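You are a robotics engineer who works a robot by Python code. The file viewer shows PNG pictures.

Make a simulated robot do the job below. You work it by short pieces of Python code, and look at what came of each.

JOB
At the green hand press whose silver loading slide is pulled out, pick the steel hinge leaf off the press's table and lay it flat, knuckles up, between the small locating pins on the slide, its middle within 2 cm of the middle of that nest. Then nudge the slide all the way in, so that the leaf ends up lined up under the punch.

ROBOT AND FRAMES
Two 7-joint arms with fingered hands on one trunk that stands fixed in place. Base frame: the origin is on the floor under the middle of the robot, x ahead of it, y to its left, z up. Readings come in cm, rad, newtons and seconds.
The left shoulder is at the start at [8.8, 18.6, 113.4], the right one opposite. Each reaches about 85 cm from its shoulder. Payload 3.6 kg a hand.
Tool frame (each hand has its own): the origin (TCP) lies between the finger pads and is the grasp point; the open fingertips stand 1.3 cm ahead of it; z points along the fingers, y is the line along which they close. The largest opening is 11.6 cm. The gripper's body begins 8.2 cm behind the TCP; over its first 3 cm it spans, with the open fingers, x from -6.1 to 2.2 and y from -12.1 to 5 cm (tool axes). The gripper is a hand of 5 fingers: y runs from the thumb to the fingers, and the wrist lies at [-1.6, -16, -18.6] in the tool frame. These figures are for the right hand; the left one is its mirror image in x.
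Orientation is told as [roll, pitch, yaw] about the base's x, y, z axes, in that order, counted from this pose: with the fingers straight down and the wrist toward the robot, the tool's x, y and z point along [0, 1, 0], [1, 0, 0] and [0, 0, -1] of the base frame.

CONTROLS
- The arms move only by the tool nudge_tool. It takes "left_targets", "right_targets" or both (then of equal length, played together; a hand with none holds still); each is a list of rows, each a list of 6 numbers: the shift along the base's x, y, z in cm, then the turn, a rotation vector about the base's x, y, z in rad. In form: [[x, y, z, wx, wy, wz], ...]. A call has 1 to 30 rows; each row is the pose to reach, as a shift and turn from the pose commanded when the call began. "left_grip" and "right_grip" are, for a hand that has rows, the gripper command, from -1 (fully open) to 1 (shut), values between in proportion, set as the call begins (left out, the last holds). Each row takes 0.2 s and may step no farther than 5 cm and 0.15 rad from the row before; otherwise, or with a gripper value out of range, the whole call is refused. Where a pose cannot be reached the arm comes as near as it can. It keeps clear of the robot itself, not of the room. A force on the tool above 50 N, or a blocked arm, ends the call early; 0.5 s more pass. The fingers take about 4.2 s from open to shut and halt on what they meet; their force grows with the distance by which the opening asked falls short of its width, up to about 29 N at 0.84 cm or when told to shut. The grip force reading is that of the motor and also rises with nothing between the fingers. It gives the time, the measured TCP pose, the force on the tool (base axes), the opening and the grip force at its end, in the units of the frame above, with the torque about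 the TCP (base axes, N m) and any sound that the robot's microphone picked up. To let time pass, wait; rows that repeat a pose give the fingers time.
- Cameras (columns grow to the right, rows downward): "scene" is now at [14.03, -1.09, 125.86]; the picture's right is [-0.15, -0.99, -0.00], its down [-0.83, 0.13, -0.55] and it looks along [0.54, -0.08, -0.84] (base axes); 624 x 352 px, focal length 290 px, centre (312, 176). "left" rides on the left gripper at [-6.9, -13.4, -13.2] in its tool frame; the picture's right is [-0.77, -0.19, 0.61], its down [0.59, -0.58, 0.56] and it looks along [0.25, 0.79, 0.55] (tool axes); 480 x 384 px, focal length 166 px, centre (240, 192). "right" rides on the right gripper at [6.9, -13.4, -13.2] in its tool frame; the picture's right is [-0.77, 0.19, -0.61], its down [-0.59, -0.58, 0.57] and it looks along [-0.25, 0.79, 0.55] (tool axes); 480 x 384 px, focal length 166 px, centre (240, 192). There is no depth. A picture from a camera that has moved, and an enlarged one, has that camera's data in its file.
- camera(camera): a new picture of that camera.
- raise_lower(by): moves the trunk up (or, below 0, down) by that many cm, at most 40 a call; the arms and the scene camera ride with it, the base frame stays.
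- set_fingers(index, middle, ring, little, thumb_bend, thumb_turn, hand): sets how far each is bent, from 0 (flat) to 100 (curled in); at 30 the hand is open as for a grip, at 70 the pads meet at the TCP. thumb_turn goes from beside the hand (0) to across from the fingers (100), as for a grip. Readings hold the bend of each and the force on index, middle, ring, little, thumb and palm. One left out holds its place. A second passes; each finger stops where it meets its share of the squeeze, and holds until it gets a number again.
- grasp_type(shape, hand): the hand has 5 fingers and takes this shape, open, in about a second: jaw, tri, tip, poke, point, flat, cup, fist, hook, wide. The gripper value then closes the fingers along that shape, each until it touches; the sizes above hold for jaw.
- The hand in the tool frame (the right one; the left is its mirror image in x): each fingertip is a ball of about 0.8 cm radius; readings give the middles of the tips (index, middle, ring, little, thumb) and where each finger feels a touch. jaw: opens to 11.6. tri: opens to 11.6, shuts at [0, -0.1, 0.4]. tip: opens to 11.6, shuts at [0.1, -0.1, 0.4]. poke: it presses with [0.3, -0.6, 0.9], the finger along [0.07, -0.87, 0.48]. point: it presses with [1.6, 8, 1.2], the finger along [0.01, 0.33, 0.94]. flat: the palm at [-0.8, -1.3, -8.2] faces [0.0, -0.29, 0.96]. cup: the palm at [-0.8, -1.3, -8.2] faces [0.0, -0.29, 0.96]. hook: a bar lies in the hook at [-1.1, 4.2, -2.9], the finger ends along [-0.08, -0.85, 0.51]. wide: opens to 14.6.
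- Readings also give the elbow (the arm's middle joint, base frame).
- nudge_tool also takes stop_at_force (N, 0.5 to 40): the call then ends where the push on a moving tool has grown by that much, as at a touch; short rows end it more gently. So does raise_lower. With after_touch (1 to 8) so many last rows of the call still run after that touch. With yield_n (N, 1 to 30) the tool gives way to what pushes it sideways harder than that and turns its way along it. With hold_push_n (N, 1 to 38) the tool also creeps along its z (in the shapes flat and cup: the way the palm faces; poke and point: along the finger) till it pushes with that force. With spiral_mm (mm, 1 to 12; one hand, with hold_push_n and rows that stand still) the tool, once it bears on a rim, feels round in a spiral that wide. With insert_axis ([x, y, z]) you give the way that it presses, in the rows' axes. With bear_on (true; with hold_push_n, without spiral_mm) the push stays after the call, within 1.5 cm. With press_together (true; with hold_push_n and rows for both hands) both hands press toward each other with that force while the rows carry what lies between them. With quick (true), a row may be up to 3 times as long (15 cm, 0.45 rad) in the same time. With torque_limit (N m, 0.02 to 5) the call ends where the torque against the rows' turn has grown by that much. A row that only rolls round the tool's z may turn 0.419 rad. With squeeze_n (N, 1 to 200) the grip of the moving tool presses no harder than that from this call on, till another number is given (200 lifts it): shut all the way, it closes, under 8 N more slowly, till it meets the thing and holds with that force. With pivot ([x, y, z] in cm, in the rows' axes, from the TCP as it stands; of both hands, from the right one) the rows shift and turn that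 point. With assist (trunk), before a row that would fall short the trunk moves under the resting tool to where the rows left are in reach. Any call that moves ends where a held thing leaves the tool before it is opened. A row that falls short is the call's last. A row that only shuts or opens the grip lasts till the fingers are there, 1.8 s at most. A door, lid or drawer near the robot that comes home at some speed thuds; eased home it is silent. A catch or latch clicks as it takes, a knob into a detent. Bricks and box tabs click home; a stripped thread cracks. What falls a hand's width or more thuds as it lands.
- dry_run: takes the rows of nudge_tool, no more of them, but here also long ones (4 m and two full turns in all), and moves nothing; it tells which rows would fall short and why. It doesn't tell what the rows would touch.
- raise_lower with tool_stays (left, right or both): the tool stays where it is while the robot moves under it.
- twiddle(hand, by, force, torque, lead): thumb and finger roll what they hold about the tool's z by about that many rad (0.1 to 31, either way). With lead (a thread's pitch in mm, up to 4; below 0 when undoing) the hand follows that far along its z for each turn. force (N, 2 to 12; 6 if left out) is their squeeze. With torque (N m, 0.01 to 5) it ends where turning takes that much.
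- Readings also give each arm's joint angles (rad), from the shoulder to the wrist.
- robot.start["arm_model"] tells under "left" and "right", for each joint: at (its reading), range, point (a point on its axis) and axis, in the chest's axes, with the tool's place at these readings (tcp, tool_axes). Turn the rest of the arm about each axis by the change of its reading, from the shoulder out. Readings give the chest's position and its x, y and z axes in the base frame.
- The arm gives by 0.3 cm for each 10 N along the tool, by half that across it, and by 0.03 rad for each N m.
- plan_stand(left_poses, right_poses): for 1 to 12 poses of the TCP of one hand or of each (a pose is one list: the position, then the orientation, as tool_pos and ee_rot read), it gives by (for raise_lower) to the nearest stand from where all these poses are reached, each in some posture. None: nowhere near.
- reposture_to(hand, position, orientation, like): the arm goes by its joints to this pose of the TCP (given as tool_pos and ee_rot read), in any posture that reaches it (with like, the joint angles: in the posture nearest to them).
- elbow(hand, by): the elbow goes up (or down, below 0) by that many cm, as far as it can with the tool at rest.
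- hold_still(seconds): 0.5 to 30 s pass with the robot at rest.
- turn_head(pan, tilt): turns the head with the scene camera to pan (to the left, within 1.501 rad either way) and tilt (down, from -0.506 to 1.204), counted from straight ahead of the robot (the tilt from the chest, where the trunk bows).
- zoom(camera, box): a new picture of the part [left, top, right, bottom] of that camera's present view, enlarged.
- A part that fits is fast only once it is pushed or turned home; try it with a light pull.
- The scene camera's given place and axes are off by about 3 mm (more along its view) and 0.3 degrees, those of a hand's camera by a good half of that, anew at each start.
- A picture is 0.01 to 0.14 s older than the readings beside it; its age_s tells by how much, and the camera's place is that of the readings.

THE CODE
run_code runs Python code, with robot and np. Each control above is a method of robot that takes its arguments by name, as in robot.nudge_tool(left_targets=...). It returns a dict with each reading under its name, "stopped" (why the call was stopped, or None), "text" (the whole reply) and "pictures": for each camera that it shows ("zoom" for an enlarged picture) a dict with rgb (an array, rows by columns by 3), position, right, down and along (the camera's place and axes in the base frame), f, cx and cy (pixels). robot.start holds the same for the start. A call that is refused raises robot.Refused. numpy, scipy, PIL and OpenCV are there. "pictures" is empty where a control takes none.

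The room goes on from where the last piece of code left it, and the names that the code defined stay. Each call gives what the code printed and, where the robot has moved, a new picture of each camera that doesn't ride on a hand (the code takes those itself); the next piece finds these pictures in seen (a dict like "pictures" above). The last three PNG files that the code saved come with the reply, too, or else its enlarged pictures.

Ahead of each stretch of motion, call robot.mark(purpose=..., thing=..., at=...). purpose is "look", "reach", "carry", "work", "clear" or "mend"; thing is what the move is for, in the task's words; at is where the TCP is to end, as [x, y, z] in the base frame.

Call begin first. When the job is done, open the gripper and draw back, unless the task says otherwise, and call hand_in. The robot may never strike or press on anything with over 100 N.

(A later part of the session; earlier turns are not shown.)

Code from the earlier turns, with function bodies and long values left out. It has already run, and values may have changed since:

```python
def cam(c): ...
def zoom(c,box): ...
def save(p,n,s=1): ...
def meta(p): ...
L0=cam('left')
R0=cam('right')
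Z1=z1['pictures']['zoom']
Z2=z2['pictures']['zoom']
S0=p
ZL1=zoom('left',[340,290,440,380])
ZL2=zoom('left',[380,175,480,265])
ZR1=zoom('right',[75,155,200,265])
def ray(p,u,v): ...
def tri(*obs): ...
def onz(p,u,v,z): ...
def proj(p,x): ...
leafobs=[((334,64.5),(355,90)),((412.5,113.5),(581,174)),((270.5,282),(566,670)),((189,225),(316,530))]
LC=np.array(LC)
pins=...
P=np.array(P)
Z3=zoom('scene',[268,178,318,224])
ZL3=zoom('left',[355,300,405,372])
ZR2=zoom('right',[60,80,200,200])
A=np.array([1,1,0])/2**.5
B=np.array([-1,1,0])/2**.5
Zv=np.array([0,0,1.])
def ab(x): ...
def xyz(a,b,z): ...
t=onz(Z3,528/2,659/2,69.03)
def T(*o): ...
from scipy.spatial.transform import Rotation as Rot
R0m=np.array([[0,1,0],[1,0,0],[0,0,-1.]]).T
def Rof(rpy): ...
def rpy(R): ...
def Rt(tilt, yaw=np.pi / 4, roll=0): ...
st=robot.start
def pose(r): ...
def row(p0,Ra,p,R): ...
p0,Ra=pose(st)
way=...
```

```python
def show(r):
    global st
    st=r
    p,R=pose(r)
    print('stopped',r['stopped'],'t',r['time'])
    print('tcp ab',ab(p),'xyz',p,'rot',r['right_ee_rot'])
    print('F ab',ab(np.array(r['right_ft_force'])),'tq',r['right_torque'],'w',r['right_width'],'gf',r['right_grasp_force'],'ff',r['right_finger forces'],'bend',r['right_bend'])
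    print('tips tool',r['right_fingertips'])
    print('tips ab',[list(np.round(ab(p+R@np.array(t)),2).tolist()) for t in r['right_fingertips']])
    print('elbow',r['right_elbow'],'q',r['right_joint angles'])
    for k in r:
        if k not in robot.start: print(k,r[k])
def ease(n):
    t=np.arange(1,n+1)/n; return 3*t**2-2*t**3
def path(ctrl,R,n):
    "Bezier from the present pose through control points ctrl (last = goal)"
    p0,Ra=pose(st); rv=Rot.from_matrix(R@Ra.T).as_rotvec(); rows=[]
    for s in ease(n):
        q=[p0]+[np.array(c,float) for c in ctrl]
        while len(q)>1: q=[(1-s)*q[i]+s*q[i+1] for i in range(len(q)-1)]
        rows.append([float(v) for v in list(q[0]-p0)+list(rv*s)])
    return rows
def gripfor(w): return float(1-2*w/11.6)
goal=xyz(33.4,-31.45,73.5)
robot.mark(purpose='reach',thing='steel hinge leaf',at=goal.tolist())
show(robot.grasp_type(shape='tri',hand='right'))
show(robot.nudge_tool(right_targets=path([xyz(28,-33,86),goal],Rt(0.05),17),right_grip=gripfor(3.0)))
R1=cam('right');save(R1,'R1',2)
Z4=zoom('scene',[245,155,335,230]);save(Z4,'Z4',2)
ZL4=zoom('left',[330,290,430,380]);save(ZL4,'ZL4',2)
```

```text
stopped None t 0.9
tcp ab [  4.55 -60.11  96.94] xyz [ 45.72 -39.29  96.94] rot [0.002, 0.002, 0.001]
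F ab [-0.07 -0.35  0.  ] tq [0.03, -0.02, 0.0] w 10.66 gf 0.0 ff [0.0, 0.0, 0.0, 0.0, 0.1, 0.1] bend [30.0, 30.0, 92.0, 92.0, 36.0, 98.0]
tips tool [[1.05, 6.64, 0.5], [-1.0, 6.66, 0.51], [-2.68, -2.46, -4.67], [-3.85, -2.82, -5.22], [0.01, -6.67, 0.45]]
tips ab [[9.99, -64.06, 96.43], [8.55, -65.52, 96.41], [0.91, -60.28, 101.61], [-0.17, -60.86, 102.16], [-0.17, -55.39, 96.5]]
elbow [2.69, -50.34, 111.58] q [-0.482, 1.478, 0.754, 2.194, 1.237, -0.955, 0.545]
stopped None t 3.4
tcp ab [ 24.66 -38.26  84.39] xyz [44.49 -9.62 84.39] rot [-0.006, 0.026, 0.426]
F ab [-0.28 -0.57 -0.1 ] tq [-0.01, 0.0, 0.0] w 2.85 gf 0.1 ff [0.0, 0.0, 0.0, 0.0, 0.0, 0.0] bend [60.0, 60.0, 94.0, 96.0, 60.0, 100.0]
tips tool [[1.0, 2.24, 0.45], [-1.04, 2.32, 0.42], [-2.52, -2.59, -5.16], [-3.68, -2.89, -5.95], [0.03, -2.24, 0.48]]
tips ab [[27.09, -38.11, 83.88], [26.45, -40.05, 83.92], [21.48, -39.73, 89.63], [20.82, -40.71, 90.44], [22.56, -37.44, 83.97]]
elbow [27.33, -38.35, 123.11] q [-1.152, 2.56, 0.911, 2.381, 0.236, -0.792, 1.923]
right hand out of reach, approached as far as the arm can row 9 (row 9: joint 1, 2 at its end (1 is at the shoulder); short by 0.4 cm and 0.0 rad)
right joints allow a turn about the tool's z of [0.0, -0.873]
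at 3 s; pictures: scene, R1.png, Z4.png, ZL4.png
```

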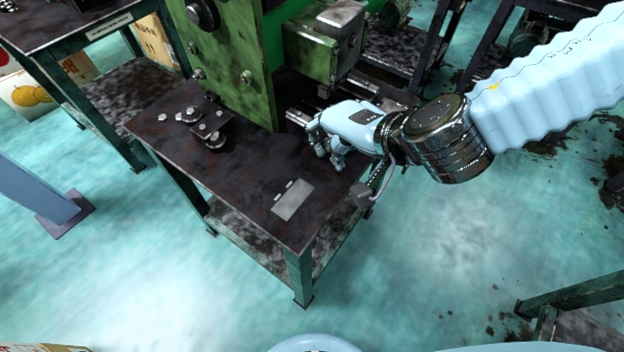

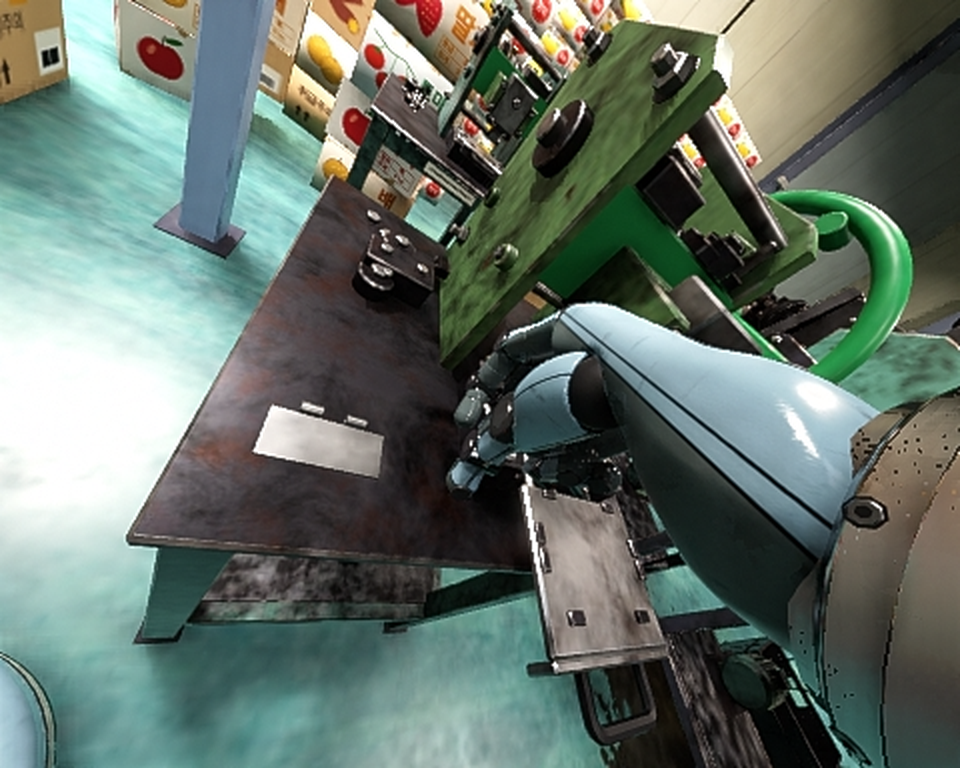

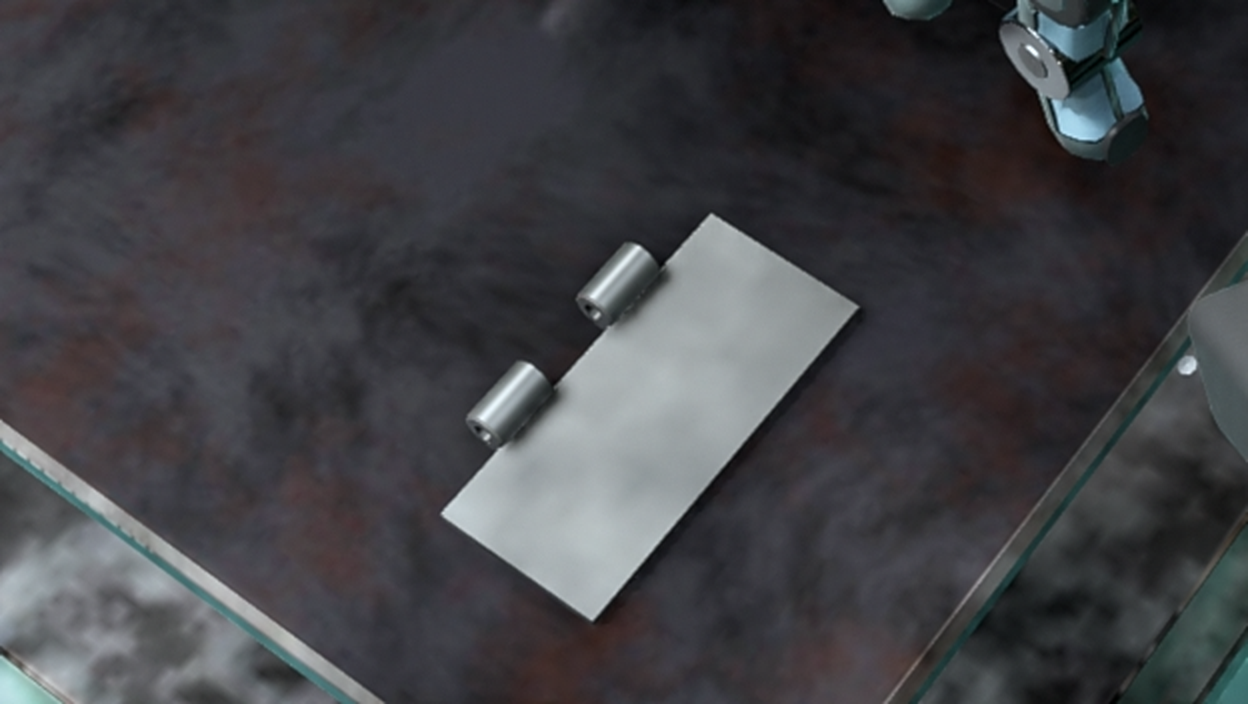

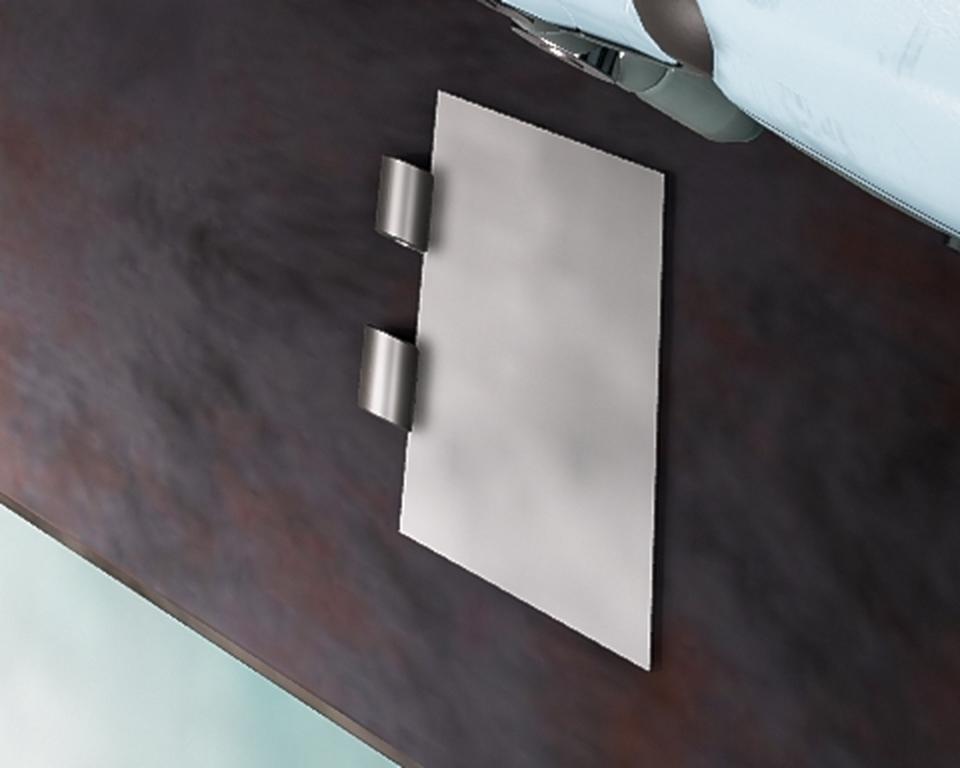

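```python
from scipy.optimize import least_squares
M=robot.start['arm_model']['right']; lim=np.array(M['range'])
def fk(q,r=None,dz=0):
    r=r or st
    Rr=np.eye(3);t=np.zeros(3);pts=[]
    for i in range(7):
        ax=np.array(M['axis'][i]);ax/=np.linalg.norm(ax);pt=np.array(M['point'][i])
        pts.append(Rr@pt+t)
        Ri=Rot.from_rotvec(ax*(q[i]-M['at'][i])).as_matrix()
        t=t+Rr@(pt-Ri@pt);Rr=Rr@Ri
    C=np.array(r['chest axes']).T;c=np.array(r['chest position'])+[0,0,dz]
    return c+C@(Rr@np.array(M['tcp'])+t),C@Rr@np.array(M['tool_axes']).T,[c+C@x for x in pts]
q=np.array(st['right_joint angles']);f=fk(q);print(f[0],rpy(f[1]),f[2][3],st['chest position'],st['chest axes'])
def iks(p,R,n=60,dz=0):
    out=[];rng=np.random.default_rng(0)
    for k in range(n):
        q0=rng.uniform(lim[:,0],lim[:,1])
        def res(q):
            a,b,_=fk(q,dz=dz);return np.r_[(a-p)/30,Rot.from_matrix(b@R.T).as_rotvec()]
        s=least_squares(res,q0,bounds=(lim[:,0],lim[:,1]),max_nfev=60)
        if s.cost<1e-7: out.append(s.x)
    return sorted(out,key=lambda q:q[0])
for nm,p_ in (('leaf',xyz(33.4,-31.45,73.5)),('nest',xyz(24.6,-56,79))):
    print(nm)
    for s in iks(p_,Rt(0.05),40): print(s,'elbow',fk(s)[2][3],'margin %.2f'%np.min(np.minimum(s-lim[:,0],lim[:,1]-s)))
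print(robot.dry_run(right_targets=path([goal],Rt(0.05),10))['text'])
```

```text
[44.56 -9.55 84.55] [-0.    0.03  0.43] [ 27.22 -38.34 123.18] [4.63, 0.02, 111.78] [[0.9886, 0.0003, -0.1508], [-0.0003, 1.0, 0.0003], [0.1508, -0.0003, 0.9886]]
leaf
[ 0.28  0.21 -0.37  2.07 -2.71  1.31  2.95] elbow [ 13.72 -24.21  81.25] margin 0.05
[ 0.29  0.25 -0.4   2.07 -2.7   1.29  2.99] elbow [ 14.19 -25.17  81.53] margin 0.01
[ 0.6   0.71 -0.84  2.09 -2.64  1.01 -2.71] elbow [ 22.86 -35.86  89.89] margin 0.22
[ 0.85  0.86 -1.16  2.1   0.44 -0.88  0.77] elbow [ 27.75 -37.85  96.3 ] margin 0.42
[ 0.99  0.9  -1.33  2.1  -2.75  0.82 -2.2 ] elbow [ 29.95 -37.87  99.53] margin 0.11
[ 1.07  0.92 -1.43  2.1   0.35 -0.79  1.04] elbow [ 31.13 -37.62 101.32] margin 0.41
[ 1.08  0.92 -1.43  2.1  -2.79  0.79 -2.09] elbow [ 31.17 -37.61 101.41] margin 0.07
[ 1.18  0.93 -1.55  2.1  -2.84  0.76 -1.97] elbow [ 32.51 -37.07 103.57] margin 0.02
[ 1.21  0.92 -1.59  2.1   0.28 -0.75  1.22] elbow [ 32.95 -36.82 104.29] margin 0.41
[ 1.33  0.92 -1.73  2.1   0.21 -0.73  1.37] elbow [ 34.33 -35.81 106.67] margin 0.41
[ 1.62  0.82 -2.08  2.09 -0.01 -0.69  1.83] elbow [ 37.48 -31.37 112.86] margin 0.42
[ 1.92  0.58 -2.46  2.08  2.86  0.75 -0.69] elbow [ 39.45 -22.44 119.07] margin 0.00
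[ 1.98  0.49 -2.55  2.08 -0.34 -0.79  2.61] elbow [ 39.47 -19.37 120.27] margin 0.01
[ 1.99  0.47 -2.57  2.08  2.79  0.8  -0.5 ] elbow [ 39.44 -18.82 120.45] margin 0.00
nest
[ 0.48  0.76 -0.06  1.67  1.2  -1.21 -0.53] elbow [ 20.01 -39.26  91.02] margin 0.80
[ 0.54  0.32  0.38  1.67 -2.32  1.62  2.35] elbow [ 22.32 -28.06  85.39] margin 0.38
[ 0.54  0.31  0.38  1.67 -2.32  1.63  2.35] elbow [ 22.34 -28.    85.38] margin 0.38
[ 0.62  1.15 -0.55  1.68 -1.65  0.79  2.73] elbow [ 20.91 -45.29 100.54] margin 0.27
[ 0.68  1.21 -0.68  1.68 -1.58  0.7   2.73] elbow [ 21.43 -45.86 102.7 ] margin 0.27
[ 0.73  1.25 -0.76  1.69  1.6  -0.65 -0.41] elbow [ 21.78 -46.08 103.94] margin 0.83
[ 0.86  1.31 -0.97  1.69 -1.44  0.54  2.72] elbow [ 22.65 -46.32 106.73] margin 0.28
[ 1.11  1.38 -1.34  1.7   1.9  -0.38 -0.51] elbow [ 24.27 -45.94 110.91] margin 0.82
[ 1.22 -0.23  1.49  1.7  -0.21 -1.93 -1.71] elbow [33.11 -9.05 95.49] margin 0.08
[ 1.34 -0.23  1.66  1.7  -0.34 -1.89 -1.83] elbow [34.45 -8.16 98.21] margin 0.11
[ 1.54  1.36 -1.94  1.7  -0.51  0.18  2.05] elbow [ 27.11 -43.87 116.45] margin 0.62
[ 1.66  1.33 -2.11  1.69 -0.01  0.16  1.61] elbow [ 28.08 -42.87 117.98] margin 0.45
[ 1.69  1.32 -2.16  1.69  0.14  0.16  1.47] elbow [ 28.36 -42.56 118.39] margin 0.41
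[ 1.78  1.27 -2.3   1.69 -2.54 -0.19 -2.08] elbow [ 29.35 -41.37 119.73] margin 0.26
[ 1.79  1.27 -2.32  1.69 -2.49 -0.2  -2.13] elbow [ 29.49 -41.2  119.9 ] margin 0.24
[ 1.83  1.24 -2.4   1.69  0.83  0.22  0.87] elbow [ 30.02 -40.5  120.57] margin 0.17
[ 1.92  1.16 -2.57  1.68 -2.01 -0.32 -2.5 ] elbow [ 31.42 -38.48 122.07] margin 0.00
right hand would fall short: row 2, 3, 4, 5, 6, 7, 8, 9, 10 (row 2: joint 1, 2 at its end (1 is at the shoulder); short by 1.3 cm and 0.017 rad; another posture of the arm reaches the last pose; with assist the robot looks for a place from which the rows are in reach)
right fingertips at the last pose, as now bent (base frame): [[46.7, 3.5, 73.2], [48.2, 2.2, 73.3], [46.0, -2.2, 79.1], [46.6, -3.2, 80.0], [44.3, -0.3, 73.6]]
at 3 s; pictures: scene
```

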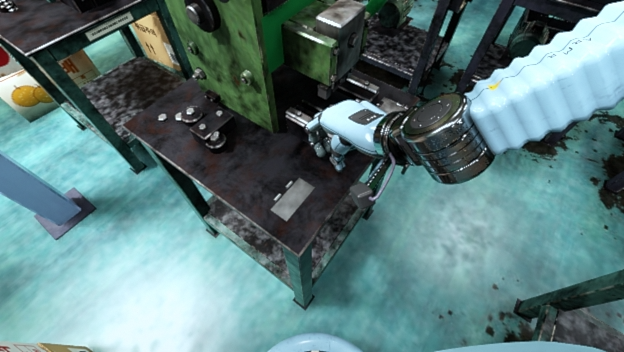

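```python
def ik(p,R,q0,dz=0,w=1e-3):
    def res(q):
        a,b,_=fk(q,dz=dz);return np.r_[(a-p)/30,Rot.from_matrix(b@R.T).as_rotvec(),w*(q-q0)]
    return least_squares(res,np.clip(q0,lim[:,0]+1e-3,lim[:,1]-1e-3),bounds=(lim[:,0],lim[:,1])).x
qc=np.array(st['right_joint angles'])
for g,like in ((xyz(33.4,-31.45,76),[1.07,0.92,-1.43,2.1,0.35,-0.79,1.04]),(xyz(31,-31.45,79),[1.62,0.82,-2.08,2.09,0,-0.69,1.83]),(xyz(31,-31.45,79),[1.2,0.92,-1.6,2.1,0.3,-0.75,1.2])):
    qg=ik(g,Rt(0.05),np.array(like));print(qg)
    for s in np.linspace(0,1,11):
        a,b,pts=fk(qc+(qg-qc)*s);print('%.1f'%s,'tcp',ab(a),'rpy',rpy(b),'wrist',ab(pts[5]),'elb',pts[3],'knuckle',ab(a+b@[-3,4,-6]))
for dz in (-15,-8,8,15):
    print(dz,[np.round(s,2).tolist() for s in iks(xyz(33.4,-31.45,70.1),Rt(0.05),30,dz) if s[1]>1.57])
```

```text
[ 1.12  0.95 -1.41  2.15  0.41 -0.82  1.04]
0.0 tcp [ 24.76 -38.26  84.55] rpy [-0.    0.03  0.43] wrist [  9.71 -34.24 103.61] elb [ 27.22 -38.34 123.18] knuckle [ 27.6  -42.51  90.46]
0.1 tcp [ 20.55 -48.59  87.81] rpy [-0.17 -0.04  0.28] wrist [  6.67 -39.15 105.82] elb [ 22.52 -41.3  125.94] knuckle [ 22.85 -52.15  94.37]
0.2 tcp [ 15.4  -56.03  90.63] rpy [-0.24 -0.1   0.13] wrist [  3.08 -42.87 107.39] elb [ 17.61 -44.16 126.37] knuckle [ 17.12 -59.23  97.55]
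0.3 tcp [ 10.67 -60.46  91.5 ] rpy [-0.24 -0.14 -0.  ] wrist [ -0.28 -45.35 107.55] elb [ 13.41 -46.75 124.52] knuckle [ 11.76 -63.66  98.54]
0.4 tcp [  7.9  -62.2   89.96] rpy [-0.19 -0.14 -0.1 ] wrist [ -2.44 -46.76 106.11] elb [ 10.7  -48.8  120.82] knuckle [  8.42 -65.71  96.91]
0.5 tcp [  8.2  -61.58  86.64] rpy [-0.1  -0.11 -0.12] wrist [ -2.61 -47.21 103.46] elb [ 10.02 -50.04 115.96] knuckle [  8.34 -65.62  93.32]
0.6 tcp [ 11.76 -58.79  82.8 ] rpy [-0.01 -0.06 -0.07] wrist [ -0.47 -46.69 100.4 ] elb [ 11.57 -50.2  110.84] knuckle [ 11.9  -63.43  89.08]
0.7 tcp [ 17.7  -53.89  79.61] rpy [ 0.06 -0.02  0.06] wrist [  3.65 -45.02  97.78] elb [ 15.15 -49.09 106.36] knuckle [ 18.35 -58.98  85.5 ]
0.8 tcp [ 24.37 -47.12  77.67] rpy [0.1  0.01 0.26] wrist [  8.89 -42.08  96.13] elb [ 20.21 -46.63 103.28] knuckle [ 26.04 -52.25  83.32]
0.9 tcp [ 30.02 -39.2   76.72] rpy [0.08 0.02 0.51] wrist [ 14.12 -37.94  95.48] elb [ 25.98 -42.86 102.1 ] knuckle [ 33.01 -43.68  82.37]
1.0 tcp [ 33.4  -31.45  76.  ] rpy [-0.    0.05  0.79] wrist [ 18.35 -33.07  95.41] elb [ 31.59 -37.95 102.98] knuckle [ 37.69 -34.45  81.79]
[ 1.76  0.95 -2.11  2.28  0.07 -0.71  1.81]
0.0 tcp [ 24.76 -38.26  84.55] rpy [-0.    0.03  0.43] wrist [  9.71 -34.24 103.61] elb [ 27.22 -38.34 123.18] knuckle [ 27.6  -42.51  90.46]
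0.1 tcp [ 20.31 -48.84  88.35] rpy [-0.14 -0.06  0.25] wrist [  6.15 -39.32 106.09] elb [ 22.1  -41.17 126.68] knuckle [ 22.35 -52.53  94.92]
0.2 tcp [ 15.28 -55.99  91.54] rpy [-0.16 -0.14  0.08] wrist [  2.13 -42.89 107.71] elb [ 16.81 -44.08 127.2 ] knuckle [ 16.3  -59.48  98.46]
0.3 tcp [ 11.46 -59.63  92.31] rpy [-0.09 -0.2  -0.07] wrist [ -1.17 -44.96 107.52] elb [ 12.69 -46.78 124.95] knuckle [ 11.39 -63.27  99.23]
0.4 tcp [ 10.66 -60.22  90.57] rpy [ 0.04 -0.2  -0.16] wrist [ -2.5  -45.79 105.56] elb [ 10.83 -48.85 120.76] knuckle [  9.65 -64.32  97.14]
0.5 tcp [ 13.56 -58.08  87.59] rpy [ 0.17 -0.17 -0.17] wrist [ -1.21 -45.5  102.74] elb [ 11.77 -49.87 115.87] knuckle [ 12.07 -62.86  93.58]
0.6 tcp [ 19.23 -53.38  84.9 ] rpy [ 0.28 -0.13 -0.08] wrist [  2.36 -44.03 100.19] elb [ 15.35 -49.51 111.68] knuckle [ 17.94 -58.89  90.28]
0.7 tcp [ 25.49 -46.6   83.17] rpy [ 0.34 -0.1   0.1 ] wrist [  7.04 -41.38  98.61] elb [ 20.8  -47.58 109.36] knuckle [ 25.15 -52.57  88.19]
0.8 tcp [ 30.06 -39.09  82.01] rpy [ 0.32 -0.07  0.32] wrist [ 11.39 -37.97  98.01] elb [ 26.93 -44.11 109.59] knuckle [ 31.23 -44.93  87.06]
0.9 tcp [ 31.77 -33.17  80.6 ] rpy [ 0.2  -0.03  0.57] wrist [ 14.42 -34.79  97.99] elb [ 32.39 -39.33 112.54] knuckle [ 34.62 -38.03  86.02]
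1.0 tcp [ 31.   -31.45  79.  ] rpy [0.   0.05 0.79] wrist [ 15.95 -33.07  98.41] elb [ 35.99 -33.6  117.77] knuckle [ 35.29 -34.45  84.79]
[ 1.29  1.06 -1.56  2.28  0.39 -0.81  1.21]
0.0 tcp [ 24.76 -38.26  84.55] rpy [-0.    0.03  0.43] wrist [  9.71 -34.24 103.61] elb [ 27.22 -38.34 123.18] knuckle [ 27.6  -42.51  90.46]
0.1 tcp [ 20.58 -47.96  87.79] rpy [-0.16 -0.03  0.28] wrist [  6.66 -38.77 105.9 ] elb [ 22.65 -41.02 126.22] knuckle [ 22.93 -51.54  94.32]
0.2 tcp [ 15.77 -54.86  90.67] rpy [-0.23 -0.1   0.14] wrist [  3.18 -42.13 107.57] elb [ 17.85 -43.72 126.94] knuckle [ 17.51 -58.13  97.55]
0.3 tcp [ 11.55 -58.86  91.75] rpy [-0.22 -0.14  0.02] wrist [  0.03 -44.3  107.91] elb [ 13.75 -46.24 125.4 ] knuckle [ 12.63 -62.16  98.75]
0.4 tcp [  9.33 -60.26  90.63] rpy [-0.16 -0.15 -0.07] wrist [ -1.9  -45.44 106.77] elb [ 11.17 -48.33 122.03] knuckle [  9.79 -63.88  97.54]
0.5 tcp [ 10.03 -59.39  87.97] rpy [-0.07 -0.12 -0.09] wrist [ -1.92 -45.7  104.57] elb [ 10.65 -49.7  117.59] knuckle [ 10.09 -63.53  94.59]
0.6 tcp [ 13.62 -56.42  84.91] rpy [ 0.03 -0.08 -0.04] wrist [  0.15 -45.05 102.09] elb [ 12.35 -50.06 112.99] knuckle [ 13.69 -61.13  91.14]
0.7 tcp [ 19.08 -51.47  82.46] rpy [ 0.1  -0.05  0.1 ] wrist [  3.88 -43.38 100.04] elb [ 16.04 -49.22 109.16] knuckle [ 19.68 -56.6   88.32]
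0.8 tcp [ 24.75 -44.94  80.96] rpy [ 0.13 -0.02  0.29] wrist [  8.41 -40.62  98.85] elb [ 21.13 -47.09 106.85] knuckle [ 26.38 -50.06  86.62]
0.9 tcp [ 29.03 -37.75  80.03] rpy [0.1  0.   0.53] wrist [ 12.69 -36.99  98.43] elb [ 26.78 -43.69 106.53] knuckle [ 32.   -42.21  85.71]
1.0 tcp [ 31.   -31.45  79.  ] rpy [0.   0.05 0.79] wrist [ 15.95 -33.07  98.41] elb [ 32.09 -39.2  108.31] knuckle [ 35.29 -34.45  84.79]
-15 []
-8 []
8 []
15 []
at 3 s; pictures: none, as the robot has not moved
```

```python
g=xyz(32.5,-31.45,82);qg=ik(g,Rt(0.05),np.array([1.15,1.05,-1.4,2.3,0.5,-0.85,1.0]));print(qg)
ok=True
for s in np.linspace(0,1,21):
    a,b,pts=fk(qc+(qg-qc)*s);t_=ab(a);k_=ab(a+b@[-4,6,-6])
    if t_[2]<81 or (k_[0]>32 and k_[1]<-48): ok=False;print(s,t_,k_)
if ok:
    robot.mark(purpose='reach',thing='steel hinge leaf',at=g.tolist())
    show(robot.reposture_to(hand='right',position=g.tolist(),orientation=rpy(Rt(0.05)).tolist(),like=qg.tolist()))
    R2=cam('right');save(R2,'R2',2)
```

```text
[ 1.22  1.04 -1.35  2.29  0.57 -0.89  1.03]
stopped None t 7.7
tcp ab [ 32.5  -31.47  81.81] xyz [45.23  0.73 81.81] rot [0.002, 0.054, 0.782]
F ab [-0.    0.14  0.8 ] tq [-0.01, 0.02, -0.02] w 2.92 gf 0.1 ff [0.0, 0.1, 0.1, 0.0, 0.1, 0.0] bend [60.0, 60.0, 94.0, 96.0, 60.0, 100.0]
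tips tool [[1.0, 2.24, 0.45], [-1.04, 2.32, 0.42], [-2.52, -2.59, -5.16], [-3.68, -2.89, -5.95], [-0.05, -2.32, 0.37]]
tips ab [[34.71, -30.47, 81.24], [34.79, -32.51, 81.26], [30.18, -33.99, 87.1], [29.92, -35.15, 87.9], [30.16, -31.51, 81.57]]
elbow [31.42, -39.24, 105.82] q [1.189, 1.026, -1.312, 2.281, 0.581, -0.916, 0.997]
at 8 s; pictures: scene, R2.png
```

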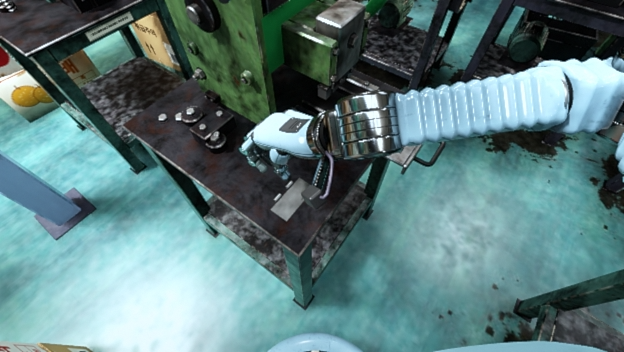

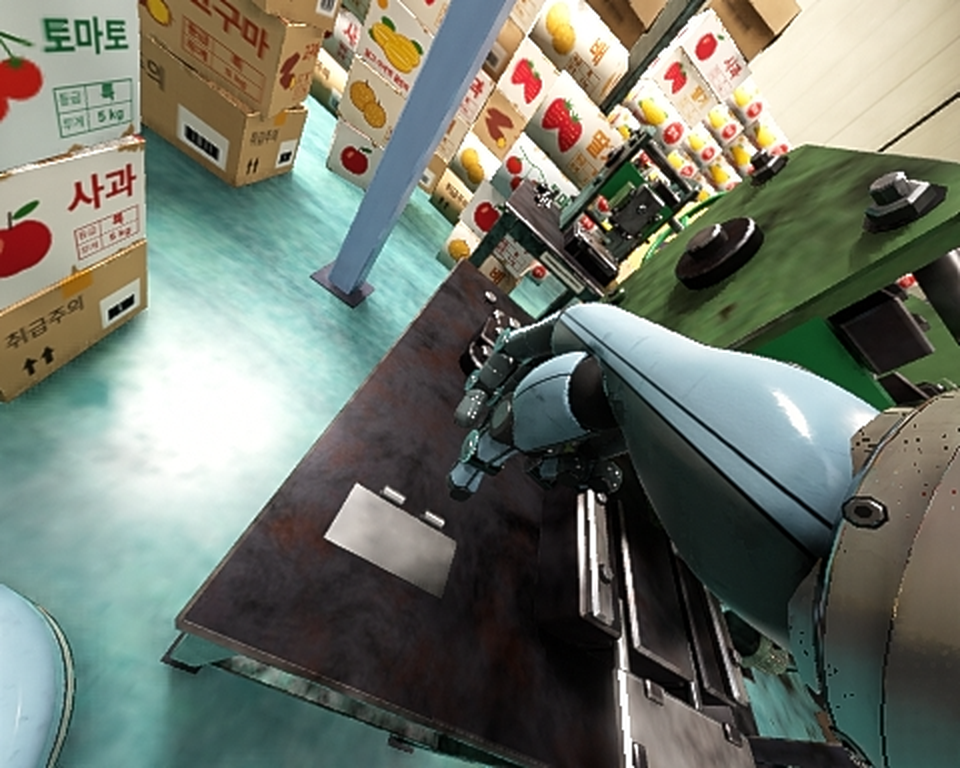

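```python
ZR3=zoom('right',[155,232,240,304]);save(ZR3,'ZR3',2)
print([proj(ZR3,x)*2 for x in LC])
print(robot.dry_run(right_targets=path([xyz(33.4,-31.45,70.1)],Rt(0.08),10))['text'])
save(zoom('scene',[225,115,325,195]),'Z5',2)
```

```text
[array([785.04, 439.07]), array([702.12, 736.87]), array([ 84.55, 416.3 ]), array([255.53, 129.77])]
every row is in reach
right fingertips at the last pose, as now bent (base frame): [[46.7, 3.6, 69.6], [48.2, 2.3, 69.7], [46.1, -2.0, 75.6], [46.7, -2.9, 76.5], [44.2, -0.3, 70.1]]
at 8 s; pictures: scene, ZR3.png, Z5.png
```

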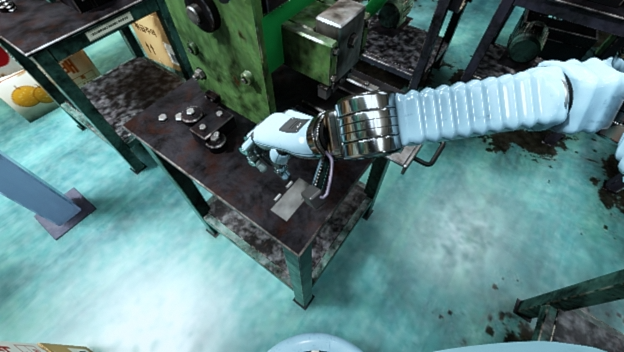

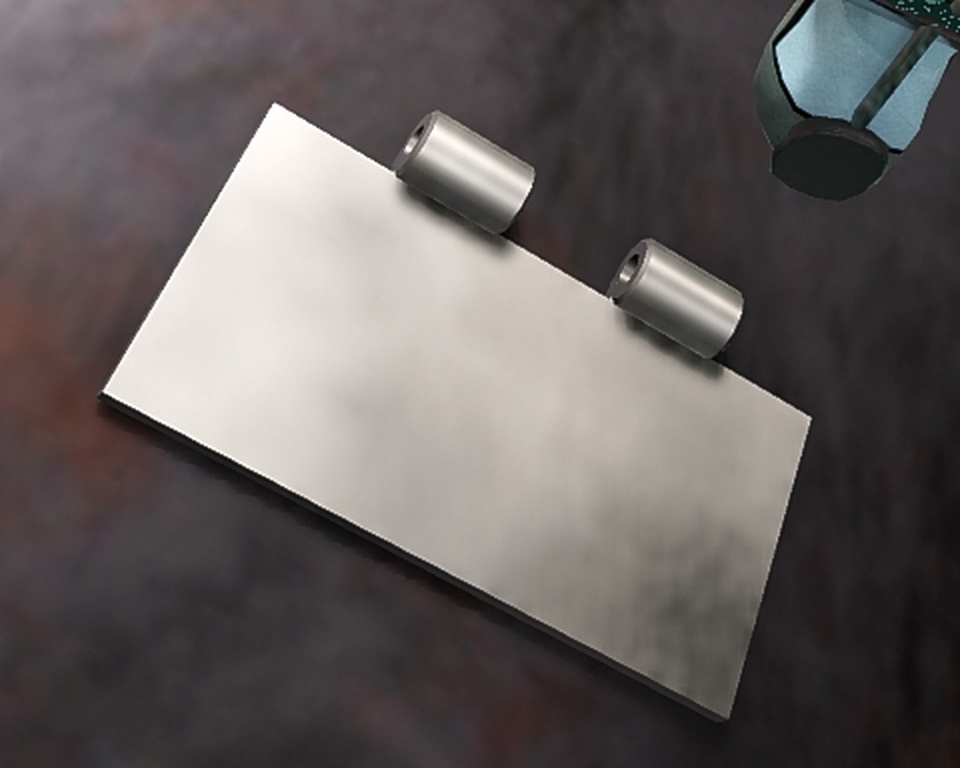

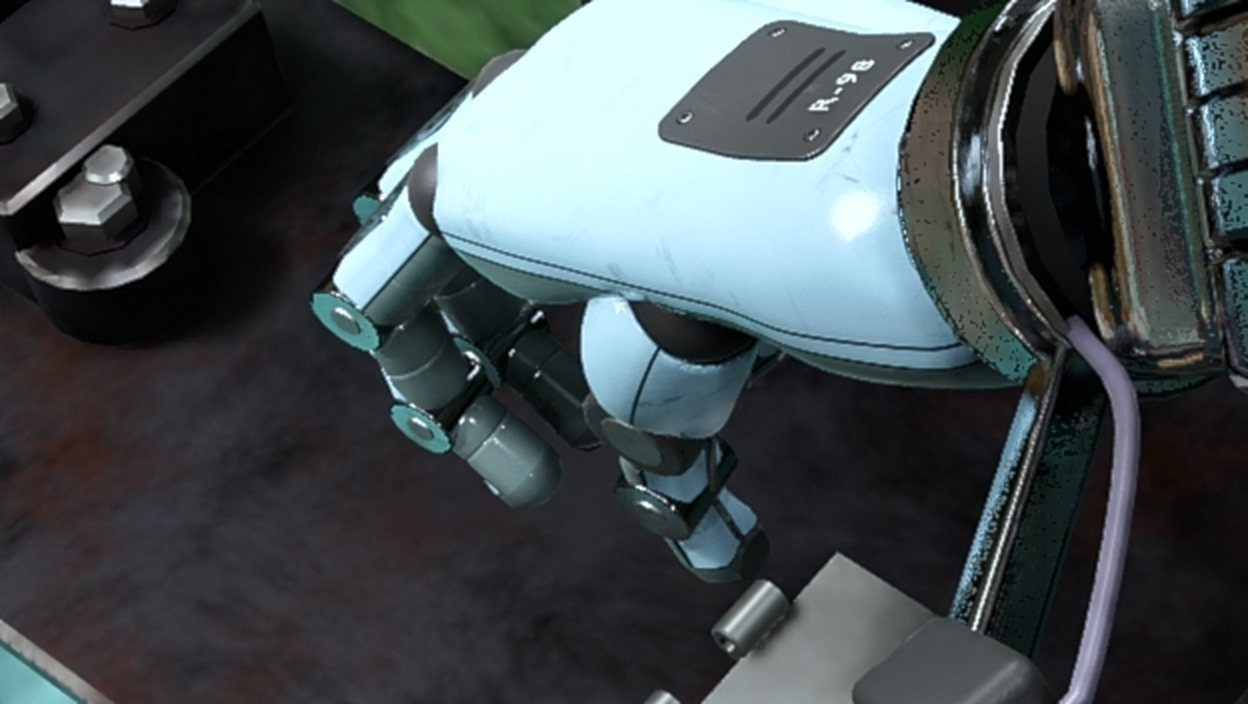

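```python
r3=[(811,418),(729,717),(103,392),(275,102)]
r1=[(384,436),(378,478),(252,451),(273,405)]
for (a,b),c,d in zip(leafobs,r3,r1):
    oS=(Z1,*a);oL=(ZL1,b[0]/2,b[1]/2);oR=(ZR3,c[0]/2,c[1]/2);o1=(R1,d[0]/2,d[1]/2)
    print('all',T(oS,oL,oR),'SR',T(oS,oR)[0],'LR',T(oL,oR)[0],'RR',T(oR,o1))
for z in (68.8,69.0,69.2,69.4,69.6):
    c=np.array([ab(onz(ZR3,u/2,v/2,z)) for u,v in r3]);s=np.array([ab(onz(Z1,*a,z)) for a,b in leafobs]);l=np.array([ab(onz(ZL1,b[0]/2,b[1]/2,z)) for a,b in leafobs])
    print(z,[(x.mean(0)[:2],round(float(np.linalg.norm(x[0]-x[2])+np.linalg.norm(x[1]-x[3]))/2,2)) for x in (c,s,l)])
```

```text
all (array([ 32.92, -38.33,  69.78]), array([0.29, 0.26, 0.23])) SR [ 30.97 -36.02  74.12] LR [ 32.81 -38.35  70.22] RR (array([ 32.65, -37.94,  70.79]), array([0.01, 0.01]))
all (array([ 28.49, -38.37,  69.7 ]), array([0.28, 0.24, 0.22])) SR [ 25.57 -33.81  78.48] LR [ 28.42 -38.38  70.14] RR (array([ 28.31, -37.91,  70.78]), array([0.03, 0.03]))
all (array([ 28.54, -28.26,  69.32]), array([0.19, 0.28, 0.2 ])) SR [ 29.09 -28.47  68.04] LR [ 28.38 -28.33  70.1 ] RR (array([ 28.04, -27.97,  71.33]), array([0.04, 0.04]))
all (array([ 32.98, -28.22,  69.57]), array([0.23, 0.31, 0.24])) SR [ 33.31 -28.22  69.11] LR [ 32.76 -28.31  70.32] RR (array([ 32.73, -28.1 ,  70.59]), array([0.01, 0.01]))
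68.8 [(array([ 31.31, -33.67]), 11.63), (array([ 31.01, -33.36]), 11.22), (array([ 30.61, -33.52]), 11.2)]
69.0 [(array([ 31.23, -33.6 ]), 11.54), (array([ 30.94, -33.28]), 11.18), (array([ 30.59, -33.52]), 11.16)]
69.2 [(array([ 31.14, -33.54]), 11.45), (array([ 30.86, -33.2 ]), 11.14), (array([ 30.57, -33.51]), 11.12)]
69.4 [(array([ 31.06, -33.47]), 11.37), (array([ 30.78, -33.12]), 11.1), (array([ 30.56, -33.5 ]), 11.08)]
69.6 [(array([ 30.97, -33.4 ]), 11.28), (array([ 30.71, -33.04]), 11.06), (array([ 30.54, -33.5 ]), 11.04)]
at 8 s; pictures: none, as the robot has not moved
```

```python
OBS={}
def add(name,camn,p,u,v,sig): OBS.setdefault(name,[]).append((camn,p,u,v,sig))
for i,((a,b),c,d) in enumerate(zip(leafobs,r3,r1)):
    n='leaf%d'%i;add(n,'S',Z1,*a,1);add(n,'L',ZL1,b[0]/2,b[1]/2,.7);add(n,'R',ZR3,c[0]/2,c[1]/2,1.2);add(n,'R',R1,d[0]/2,d[1]/2,.7)
for i,(a,b,c) in enumerate(pins+[((273,47),(355,101),(719,157)),((147,191),(343,598),(176,119)),((343,293),None,(215,533)),((455,130),None,(810,457))]):
    n='pin%d'%i if i<8 else 'sc%d'%(i-8)
    add(n,'S',Z2,*a,1.5);add(n,'R',ZR1,c[0]/2,c[1]/2,1.2)
    if b: add(n,'L',ZL2,b[0]/2,b[1]/2,1.2)
add('tnear','S',S0,598/2,510/2,1);add('tnear','R',R1,130/2,538/2,1.5);add('tnear','R',R2,178/2,621/2,1.5)
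add('tleft','S',S0,248/2,252/2,1);add('tleft','R',R1,331/2,176/2,1);add('tleft','R',R2,466/2,259/2,1);add('tleft','L',L0,452/2,567/2,1)
def corr(p,e):
    C=np.array([p['right'],p['down'],p['along']]).T
    C2=C@Rot.from_rotvec(e[3:]).as_matrix()
    return dict(p,position=p['position']+C@e[:3],right=C2[:,0],down=C2[:,1],along=C2[:,2])
def bundle():
    names=list(OBS);X0=np.array([tri(*[(o[1],o[2],o[3]) for o in OBS[n]])[0] for n in names])
    sg={'S':np.r_[.25,.25,.4,[.004]*3],'L':np.r_[.15,.15,.25,[.0025]*3],'R':np.r_[.15,.15,.25,[.0025]*3]}
    def res(x):
        E={c:x[6*i:6*i+6]*sg[c] for i,c in enumerate('SLR')};X=x[18:].reshape(-1,3);r=[x[:18]]
        for n,xx in zip(names,X):
            for c,p,u,v,s in OBS[n]: r.append((proj(corr(p,E[c]),xx)-[u,v])/s)
        return np.concatenate(r)
    s=least_squares(res,np.r_[np.zeros(18),X0.ravel()],loss='soft_l1')
    print('rms',np.sqrt(np.mean(s.fun[18:]**2)),s.x[:18])
    return {c:s.x[6*i:6*i+6]*sg[c] for i,c in enumerate('SLR')},dict(zip(names,s.x[18:].reshape(-1,3)))
E,X=bundle()
for n in X: print(n,ab(X[n]))
print('nest',ab(np.mean([X['pin%d'%i] for i in range(8)],0)))
zl=np.mean([X['leaf%d'%i][2] for i in range(4)])
for uv in [(414,141),(521,200),(629,268),(728,327)]: print(ab(onz(corr(ZR3,E['R']),uv[0]/2,uv[1]/2,zl+.22)))
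```

```text
rms 0.3866538342119602 [ 0.41 -0.74  0.52  0.71 -0.13  0.61 -1.79  0.62 -0.23 -0.46 -0.42  0.43
 -0.11  0.34  0.45 -0.32  0.09  0.64]
leaf0 [ 32.88 -38.18  70.26]
leaf1 [ 28.48 -38.17  70.29]
leaf2 [ 28.46 -28.17  70.22]
leaf3 [ 32.88 -28.17  70.26]
pin0 [ 27.25 -62.9   77.3 ]
pin1 [ 27.24 -53.16  77.26]
pin2 [ 23.19 -50.69  77.24]
pin3 [ 21.03 -50.69  77.27]
pin4 [ 23.24 -65.41  77.32]
pin5 [ 21.08 -65.4   77.37]
pin6 [ 17.02 -62.9   77.31]
pin7 [ 16.98 -53.2   77.25]
sc0 [ 27.57 -65.84  76.79]
sc1 [ 27.59 -50.38  76.74]
sc2 [ 14.82 -50.4   76.85]
sc3 [ 14.77 -65.63  76.98]
tnear [ 22.02 -24.01  70.09]
tleft [ 79.05 -24.06  70.36]
nest [ 22.13 -58.04  77.29]
[ 33.35 -30.24  70.48]
[ 33.41 -32.17  70.48]
[ 33.37 -34.24  70.48]
[ 33.37 -36.19  70.48]
at 8 s; pictures: none, as the robot has not moved
```

```python
g=xyz(33.4,-31.2,72.1)
robot.mark(purpose='reach',thing='steel hinge leaf',at=xyz(33.4,-31.2,71.4).tolist())
show(robot.nudge_tool(right_targets=path([xyz(33.4,-31.2,76),g],Rt(0.1),8),right_grip=gripfor(2.3)))
save(zoom('right',[195,190,275,254]),'a',2)
save(zoom('scene',[255,165,325,225]),'b',2)
```

```text
stopped None t 9.6
tcp ab [ 33.41 -31.03  72.26] xyz [45.57  1.68 72.26] rot [-0.002, 0.092, 0.787]
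F ab [1.13 0.28 0.3 ] tq [0.0, 0.02, 0.0] w 2.31 gf 0.0 ff [0.1, 0.1, 0.0, 0.0, 0.1, 0.1] bend [62.0, 62.0, 94.0, 96.0, 61.0, 100.0]
tips tool [[0.94, 1.89, 0.51], [-0.96, 2.0, 0.41], [-2.52, -2.64, -5.06], [-3.68, -2.89, -5.95], [0.02, -2.0, 0.49]]
tips ab [[35.24, -30.09, 71.58], [35.37, -31.99, 71.67], [31.25, -33.55, 77.55], [31.09, -34.71, 78.46], [31.37, -31.02, 71.96]]
elbow [31.02, -36.9, 99.96] q [1.047, 0.876, -1.393, 2.061, 0.414, -0.822, 0.963]
right joints allow a turn about the tool's z of [1.571, -0.349]
at 10 s; pictures: scene, a.png, b.png
```

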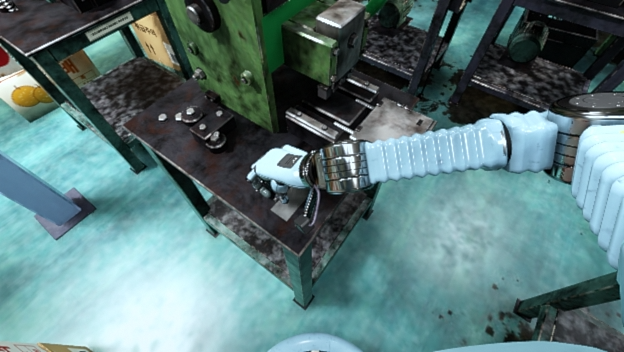

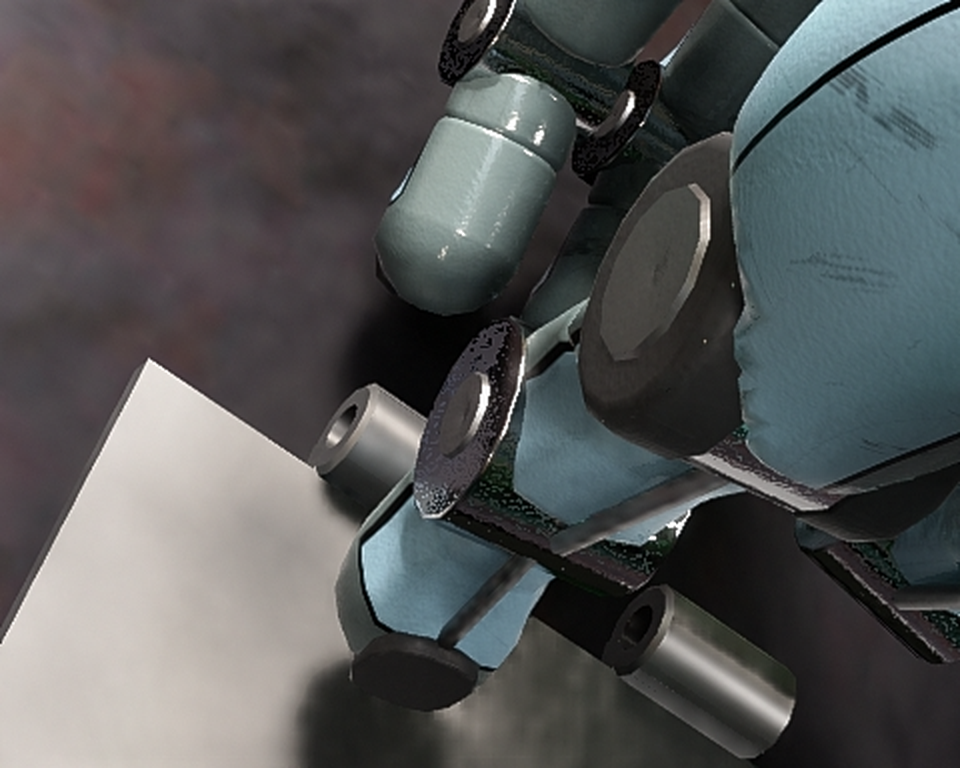

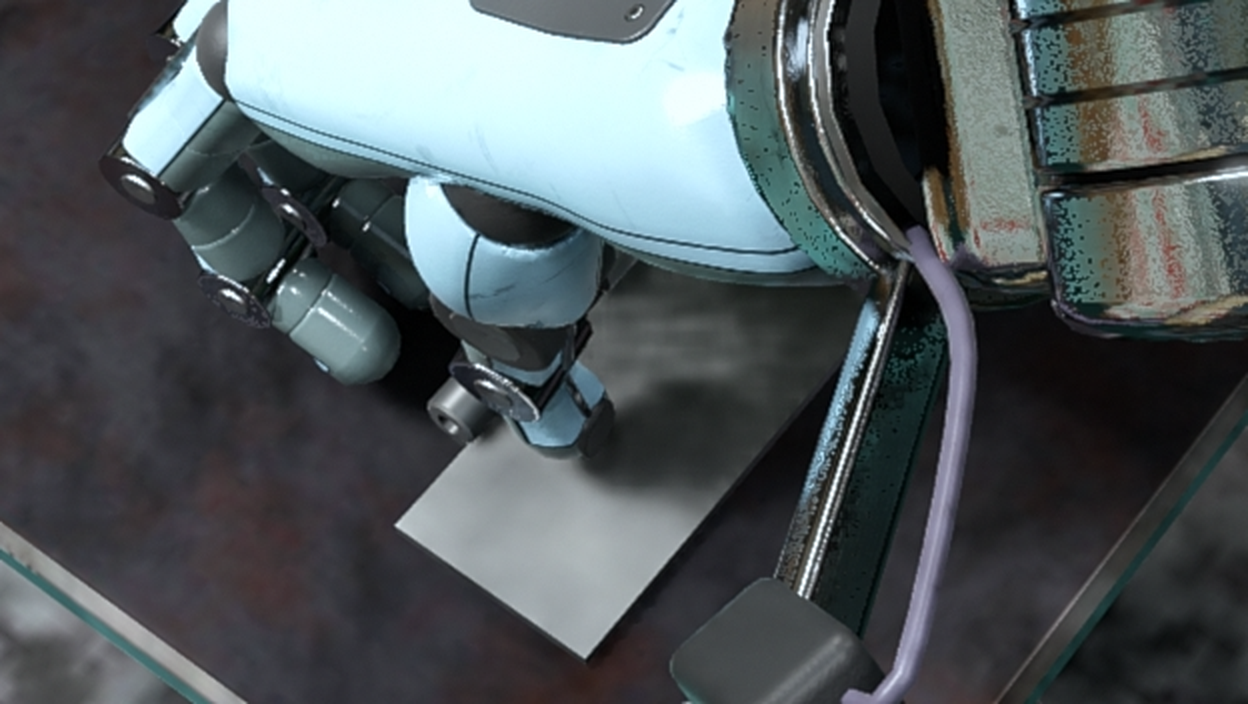

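```python
Za=corr(zoom('right',[195,190,275,254]),E['R'])
k0=ab(onz(Za,341/2,424/2,70.5));print(k0,ab(onz(Za,637/2,625/2,70.5)),ab(onz(Za,149/2,359/2,70.3)))
p_,R_=pose(st);print([proj(Za,p_+R_@np.array(t))*2 for t in st['right_fingertips']])
tgt=np.array([k0[0]+0.06,k0[1]-1.0])
assert np.linalg.norm(tgt-[33.4,-31.2])<0.4
d=tgt-ab(p_)[:2]
rows=[list(map(float,xyz(d[0]*min(1,i/2),d[1]*min(1,i/2),-z)))+[0,0,0] for i,z in enumerate([.25,.45,.6,.72,.84,.96,1.08,1.2,1.32],1)]
show(robot.nudge_tool(right_targets=rows,stop_at_force=2.5))
Za=corr(zoom('right',[195,190,275,254]),E['R']);save(Za,'a',2)
save(zoom('scene',[255,165,325,225]),'b',2)
```

```text
[ 33.39 -30.17  70.5 ] [ 33.41 -34.18  70.5 ] [ 32.88 -28.12  70.3 ]
[array([445.17, 244.92]), array([589.9 , 332.18]), array([1090.24,  528.78]), array([1292.19,  586.66]), array([428.46, 584.4 ])]
stopped stopped in row 7 (right hand): the force on the tool changed by as much as was asked; the commanded pose now lies on the row's line, as far along as the tool got t 11.6
tcp ab [ 33.64 -31.45  71.41] xyz [46.02  1.55 71.41] rot [-0.001, 0.092, 0.787]
F ab [0.07 0.07 1.2 ] tq [0.01, 0.02, 0.01] w 2.32 gf 0.1 ff [0.9, 0.1, 0.0, 0.0, 0.3, 0.0] bend [62.0, 62.0, 94.0, 96.0, 61.0, 100.0]
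tips tool [[0.97, 1.9, 0.44], [-0.96, 2.0, 0.41], [-2.52, -2.64, -5.06], [-3.68, -2.89, -5.95], [0.02, -2.0, 0.49]]
tips ab [[35.49, -30.47, 70.8], [35.59, -32.4, 70.82], [31.48, -33.96, 76.69], [31.31, -35.12, 77.6], [31.6, -31.43, 71.11]]
elbow [30.94, -36.88, 99.72] q [1.033, 0.866, -1.395, 2.035, 0.403, -0.803, 0.956]
right_touch [[1.31, 1.64, 1.23], None, None, None, [-0.03, -1.93, 1.33]]
right joints allow a turn about the tool's z of [1.222, -0.349]
stopped in row 7 (right hand) the force on the tool changed by as much as was asked; the commanded pose now lies on the row's line, as far along as the tool got
at 12 s; pictures: scene, a.png, b.png
```

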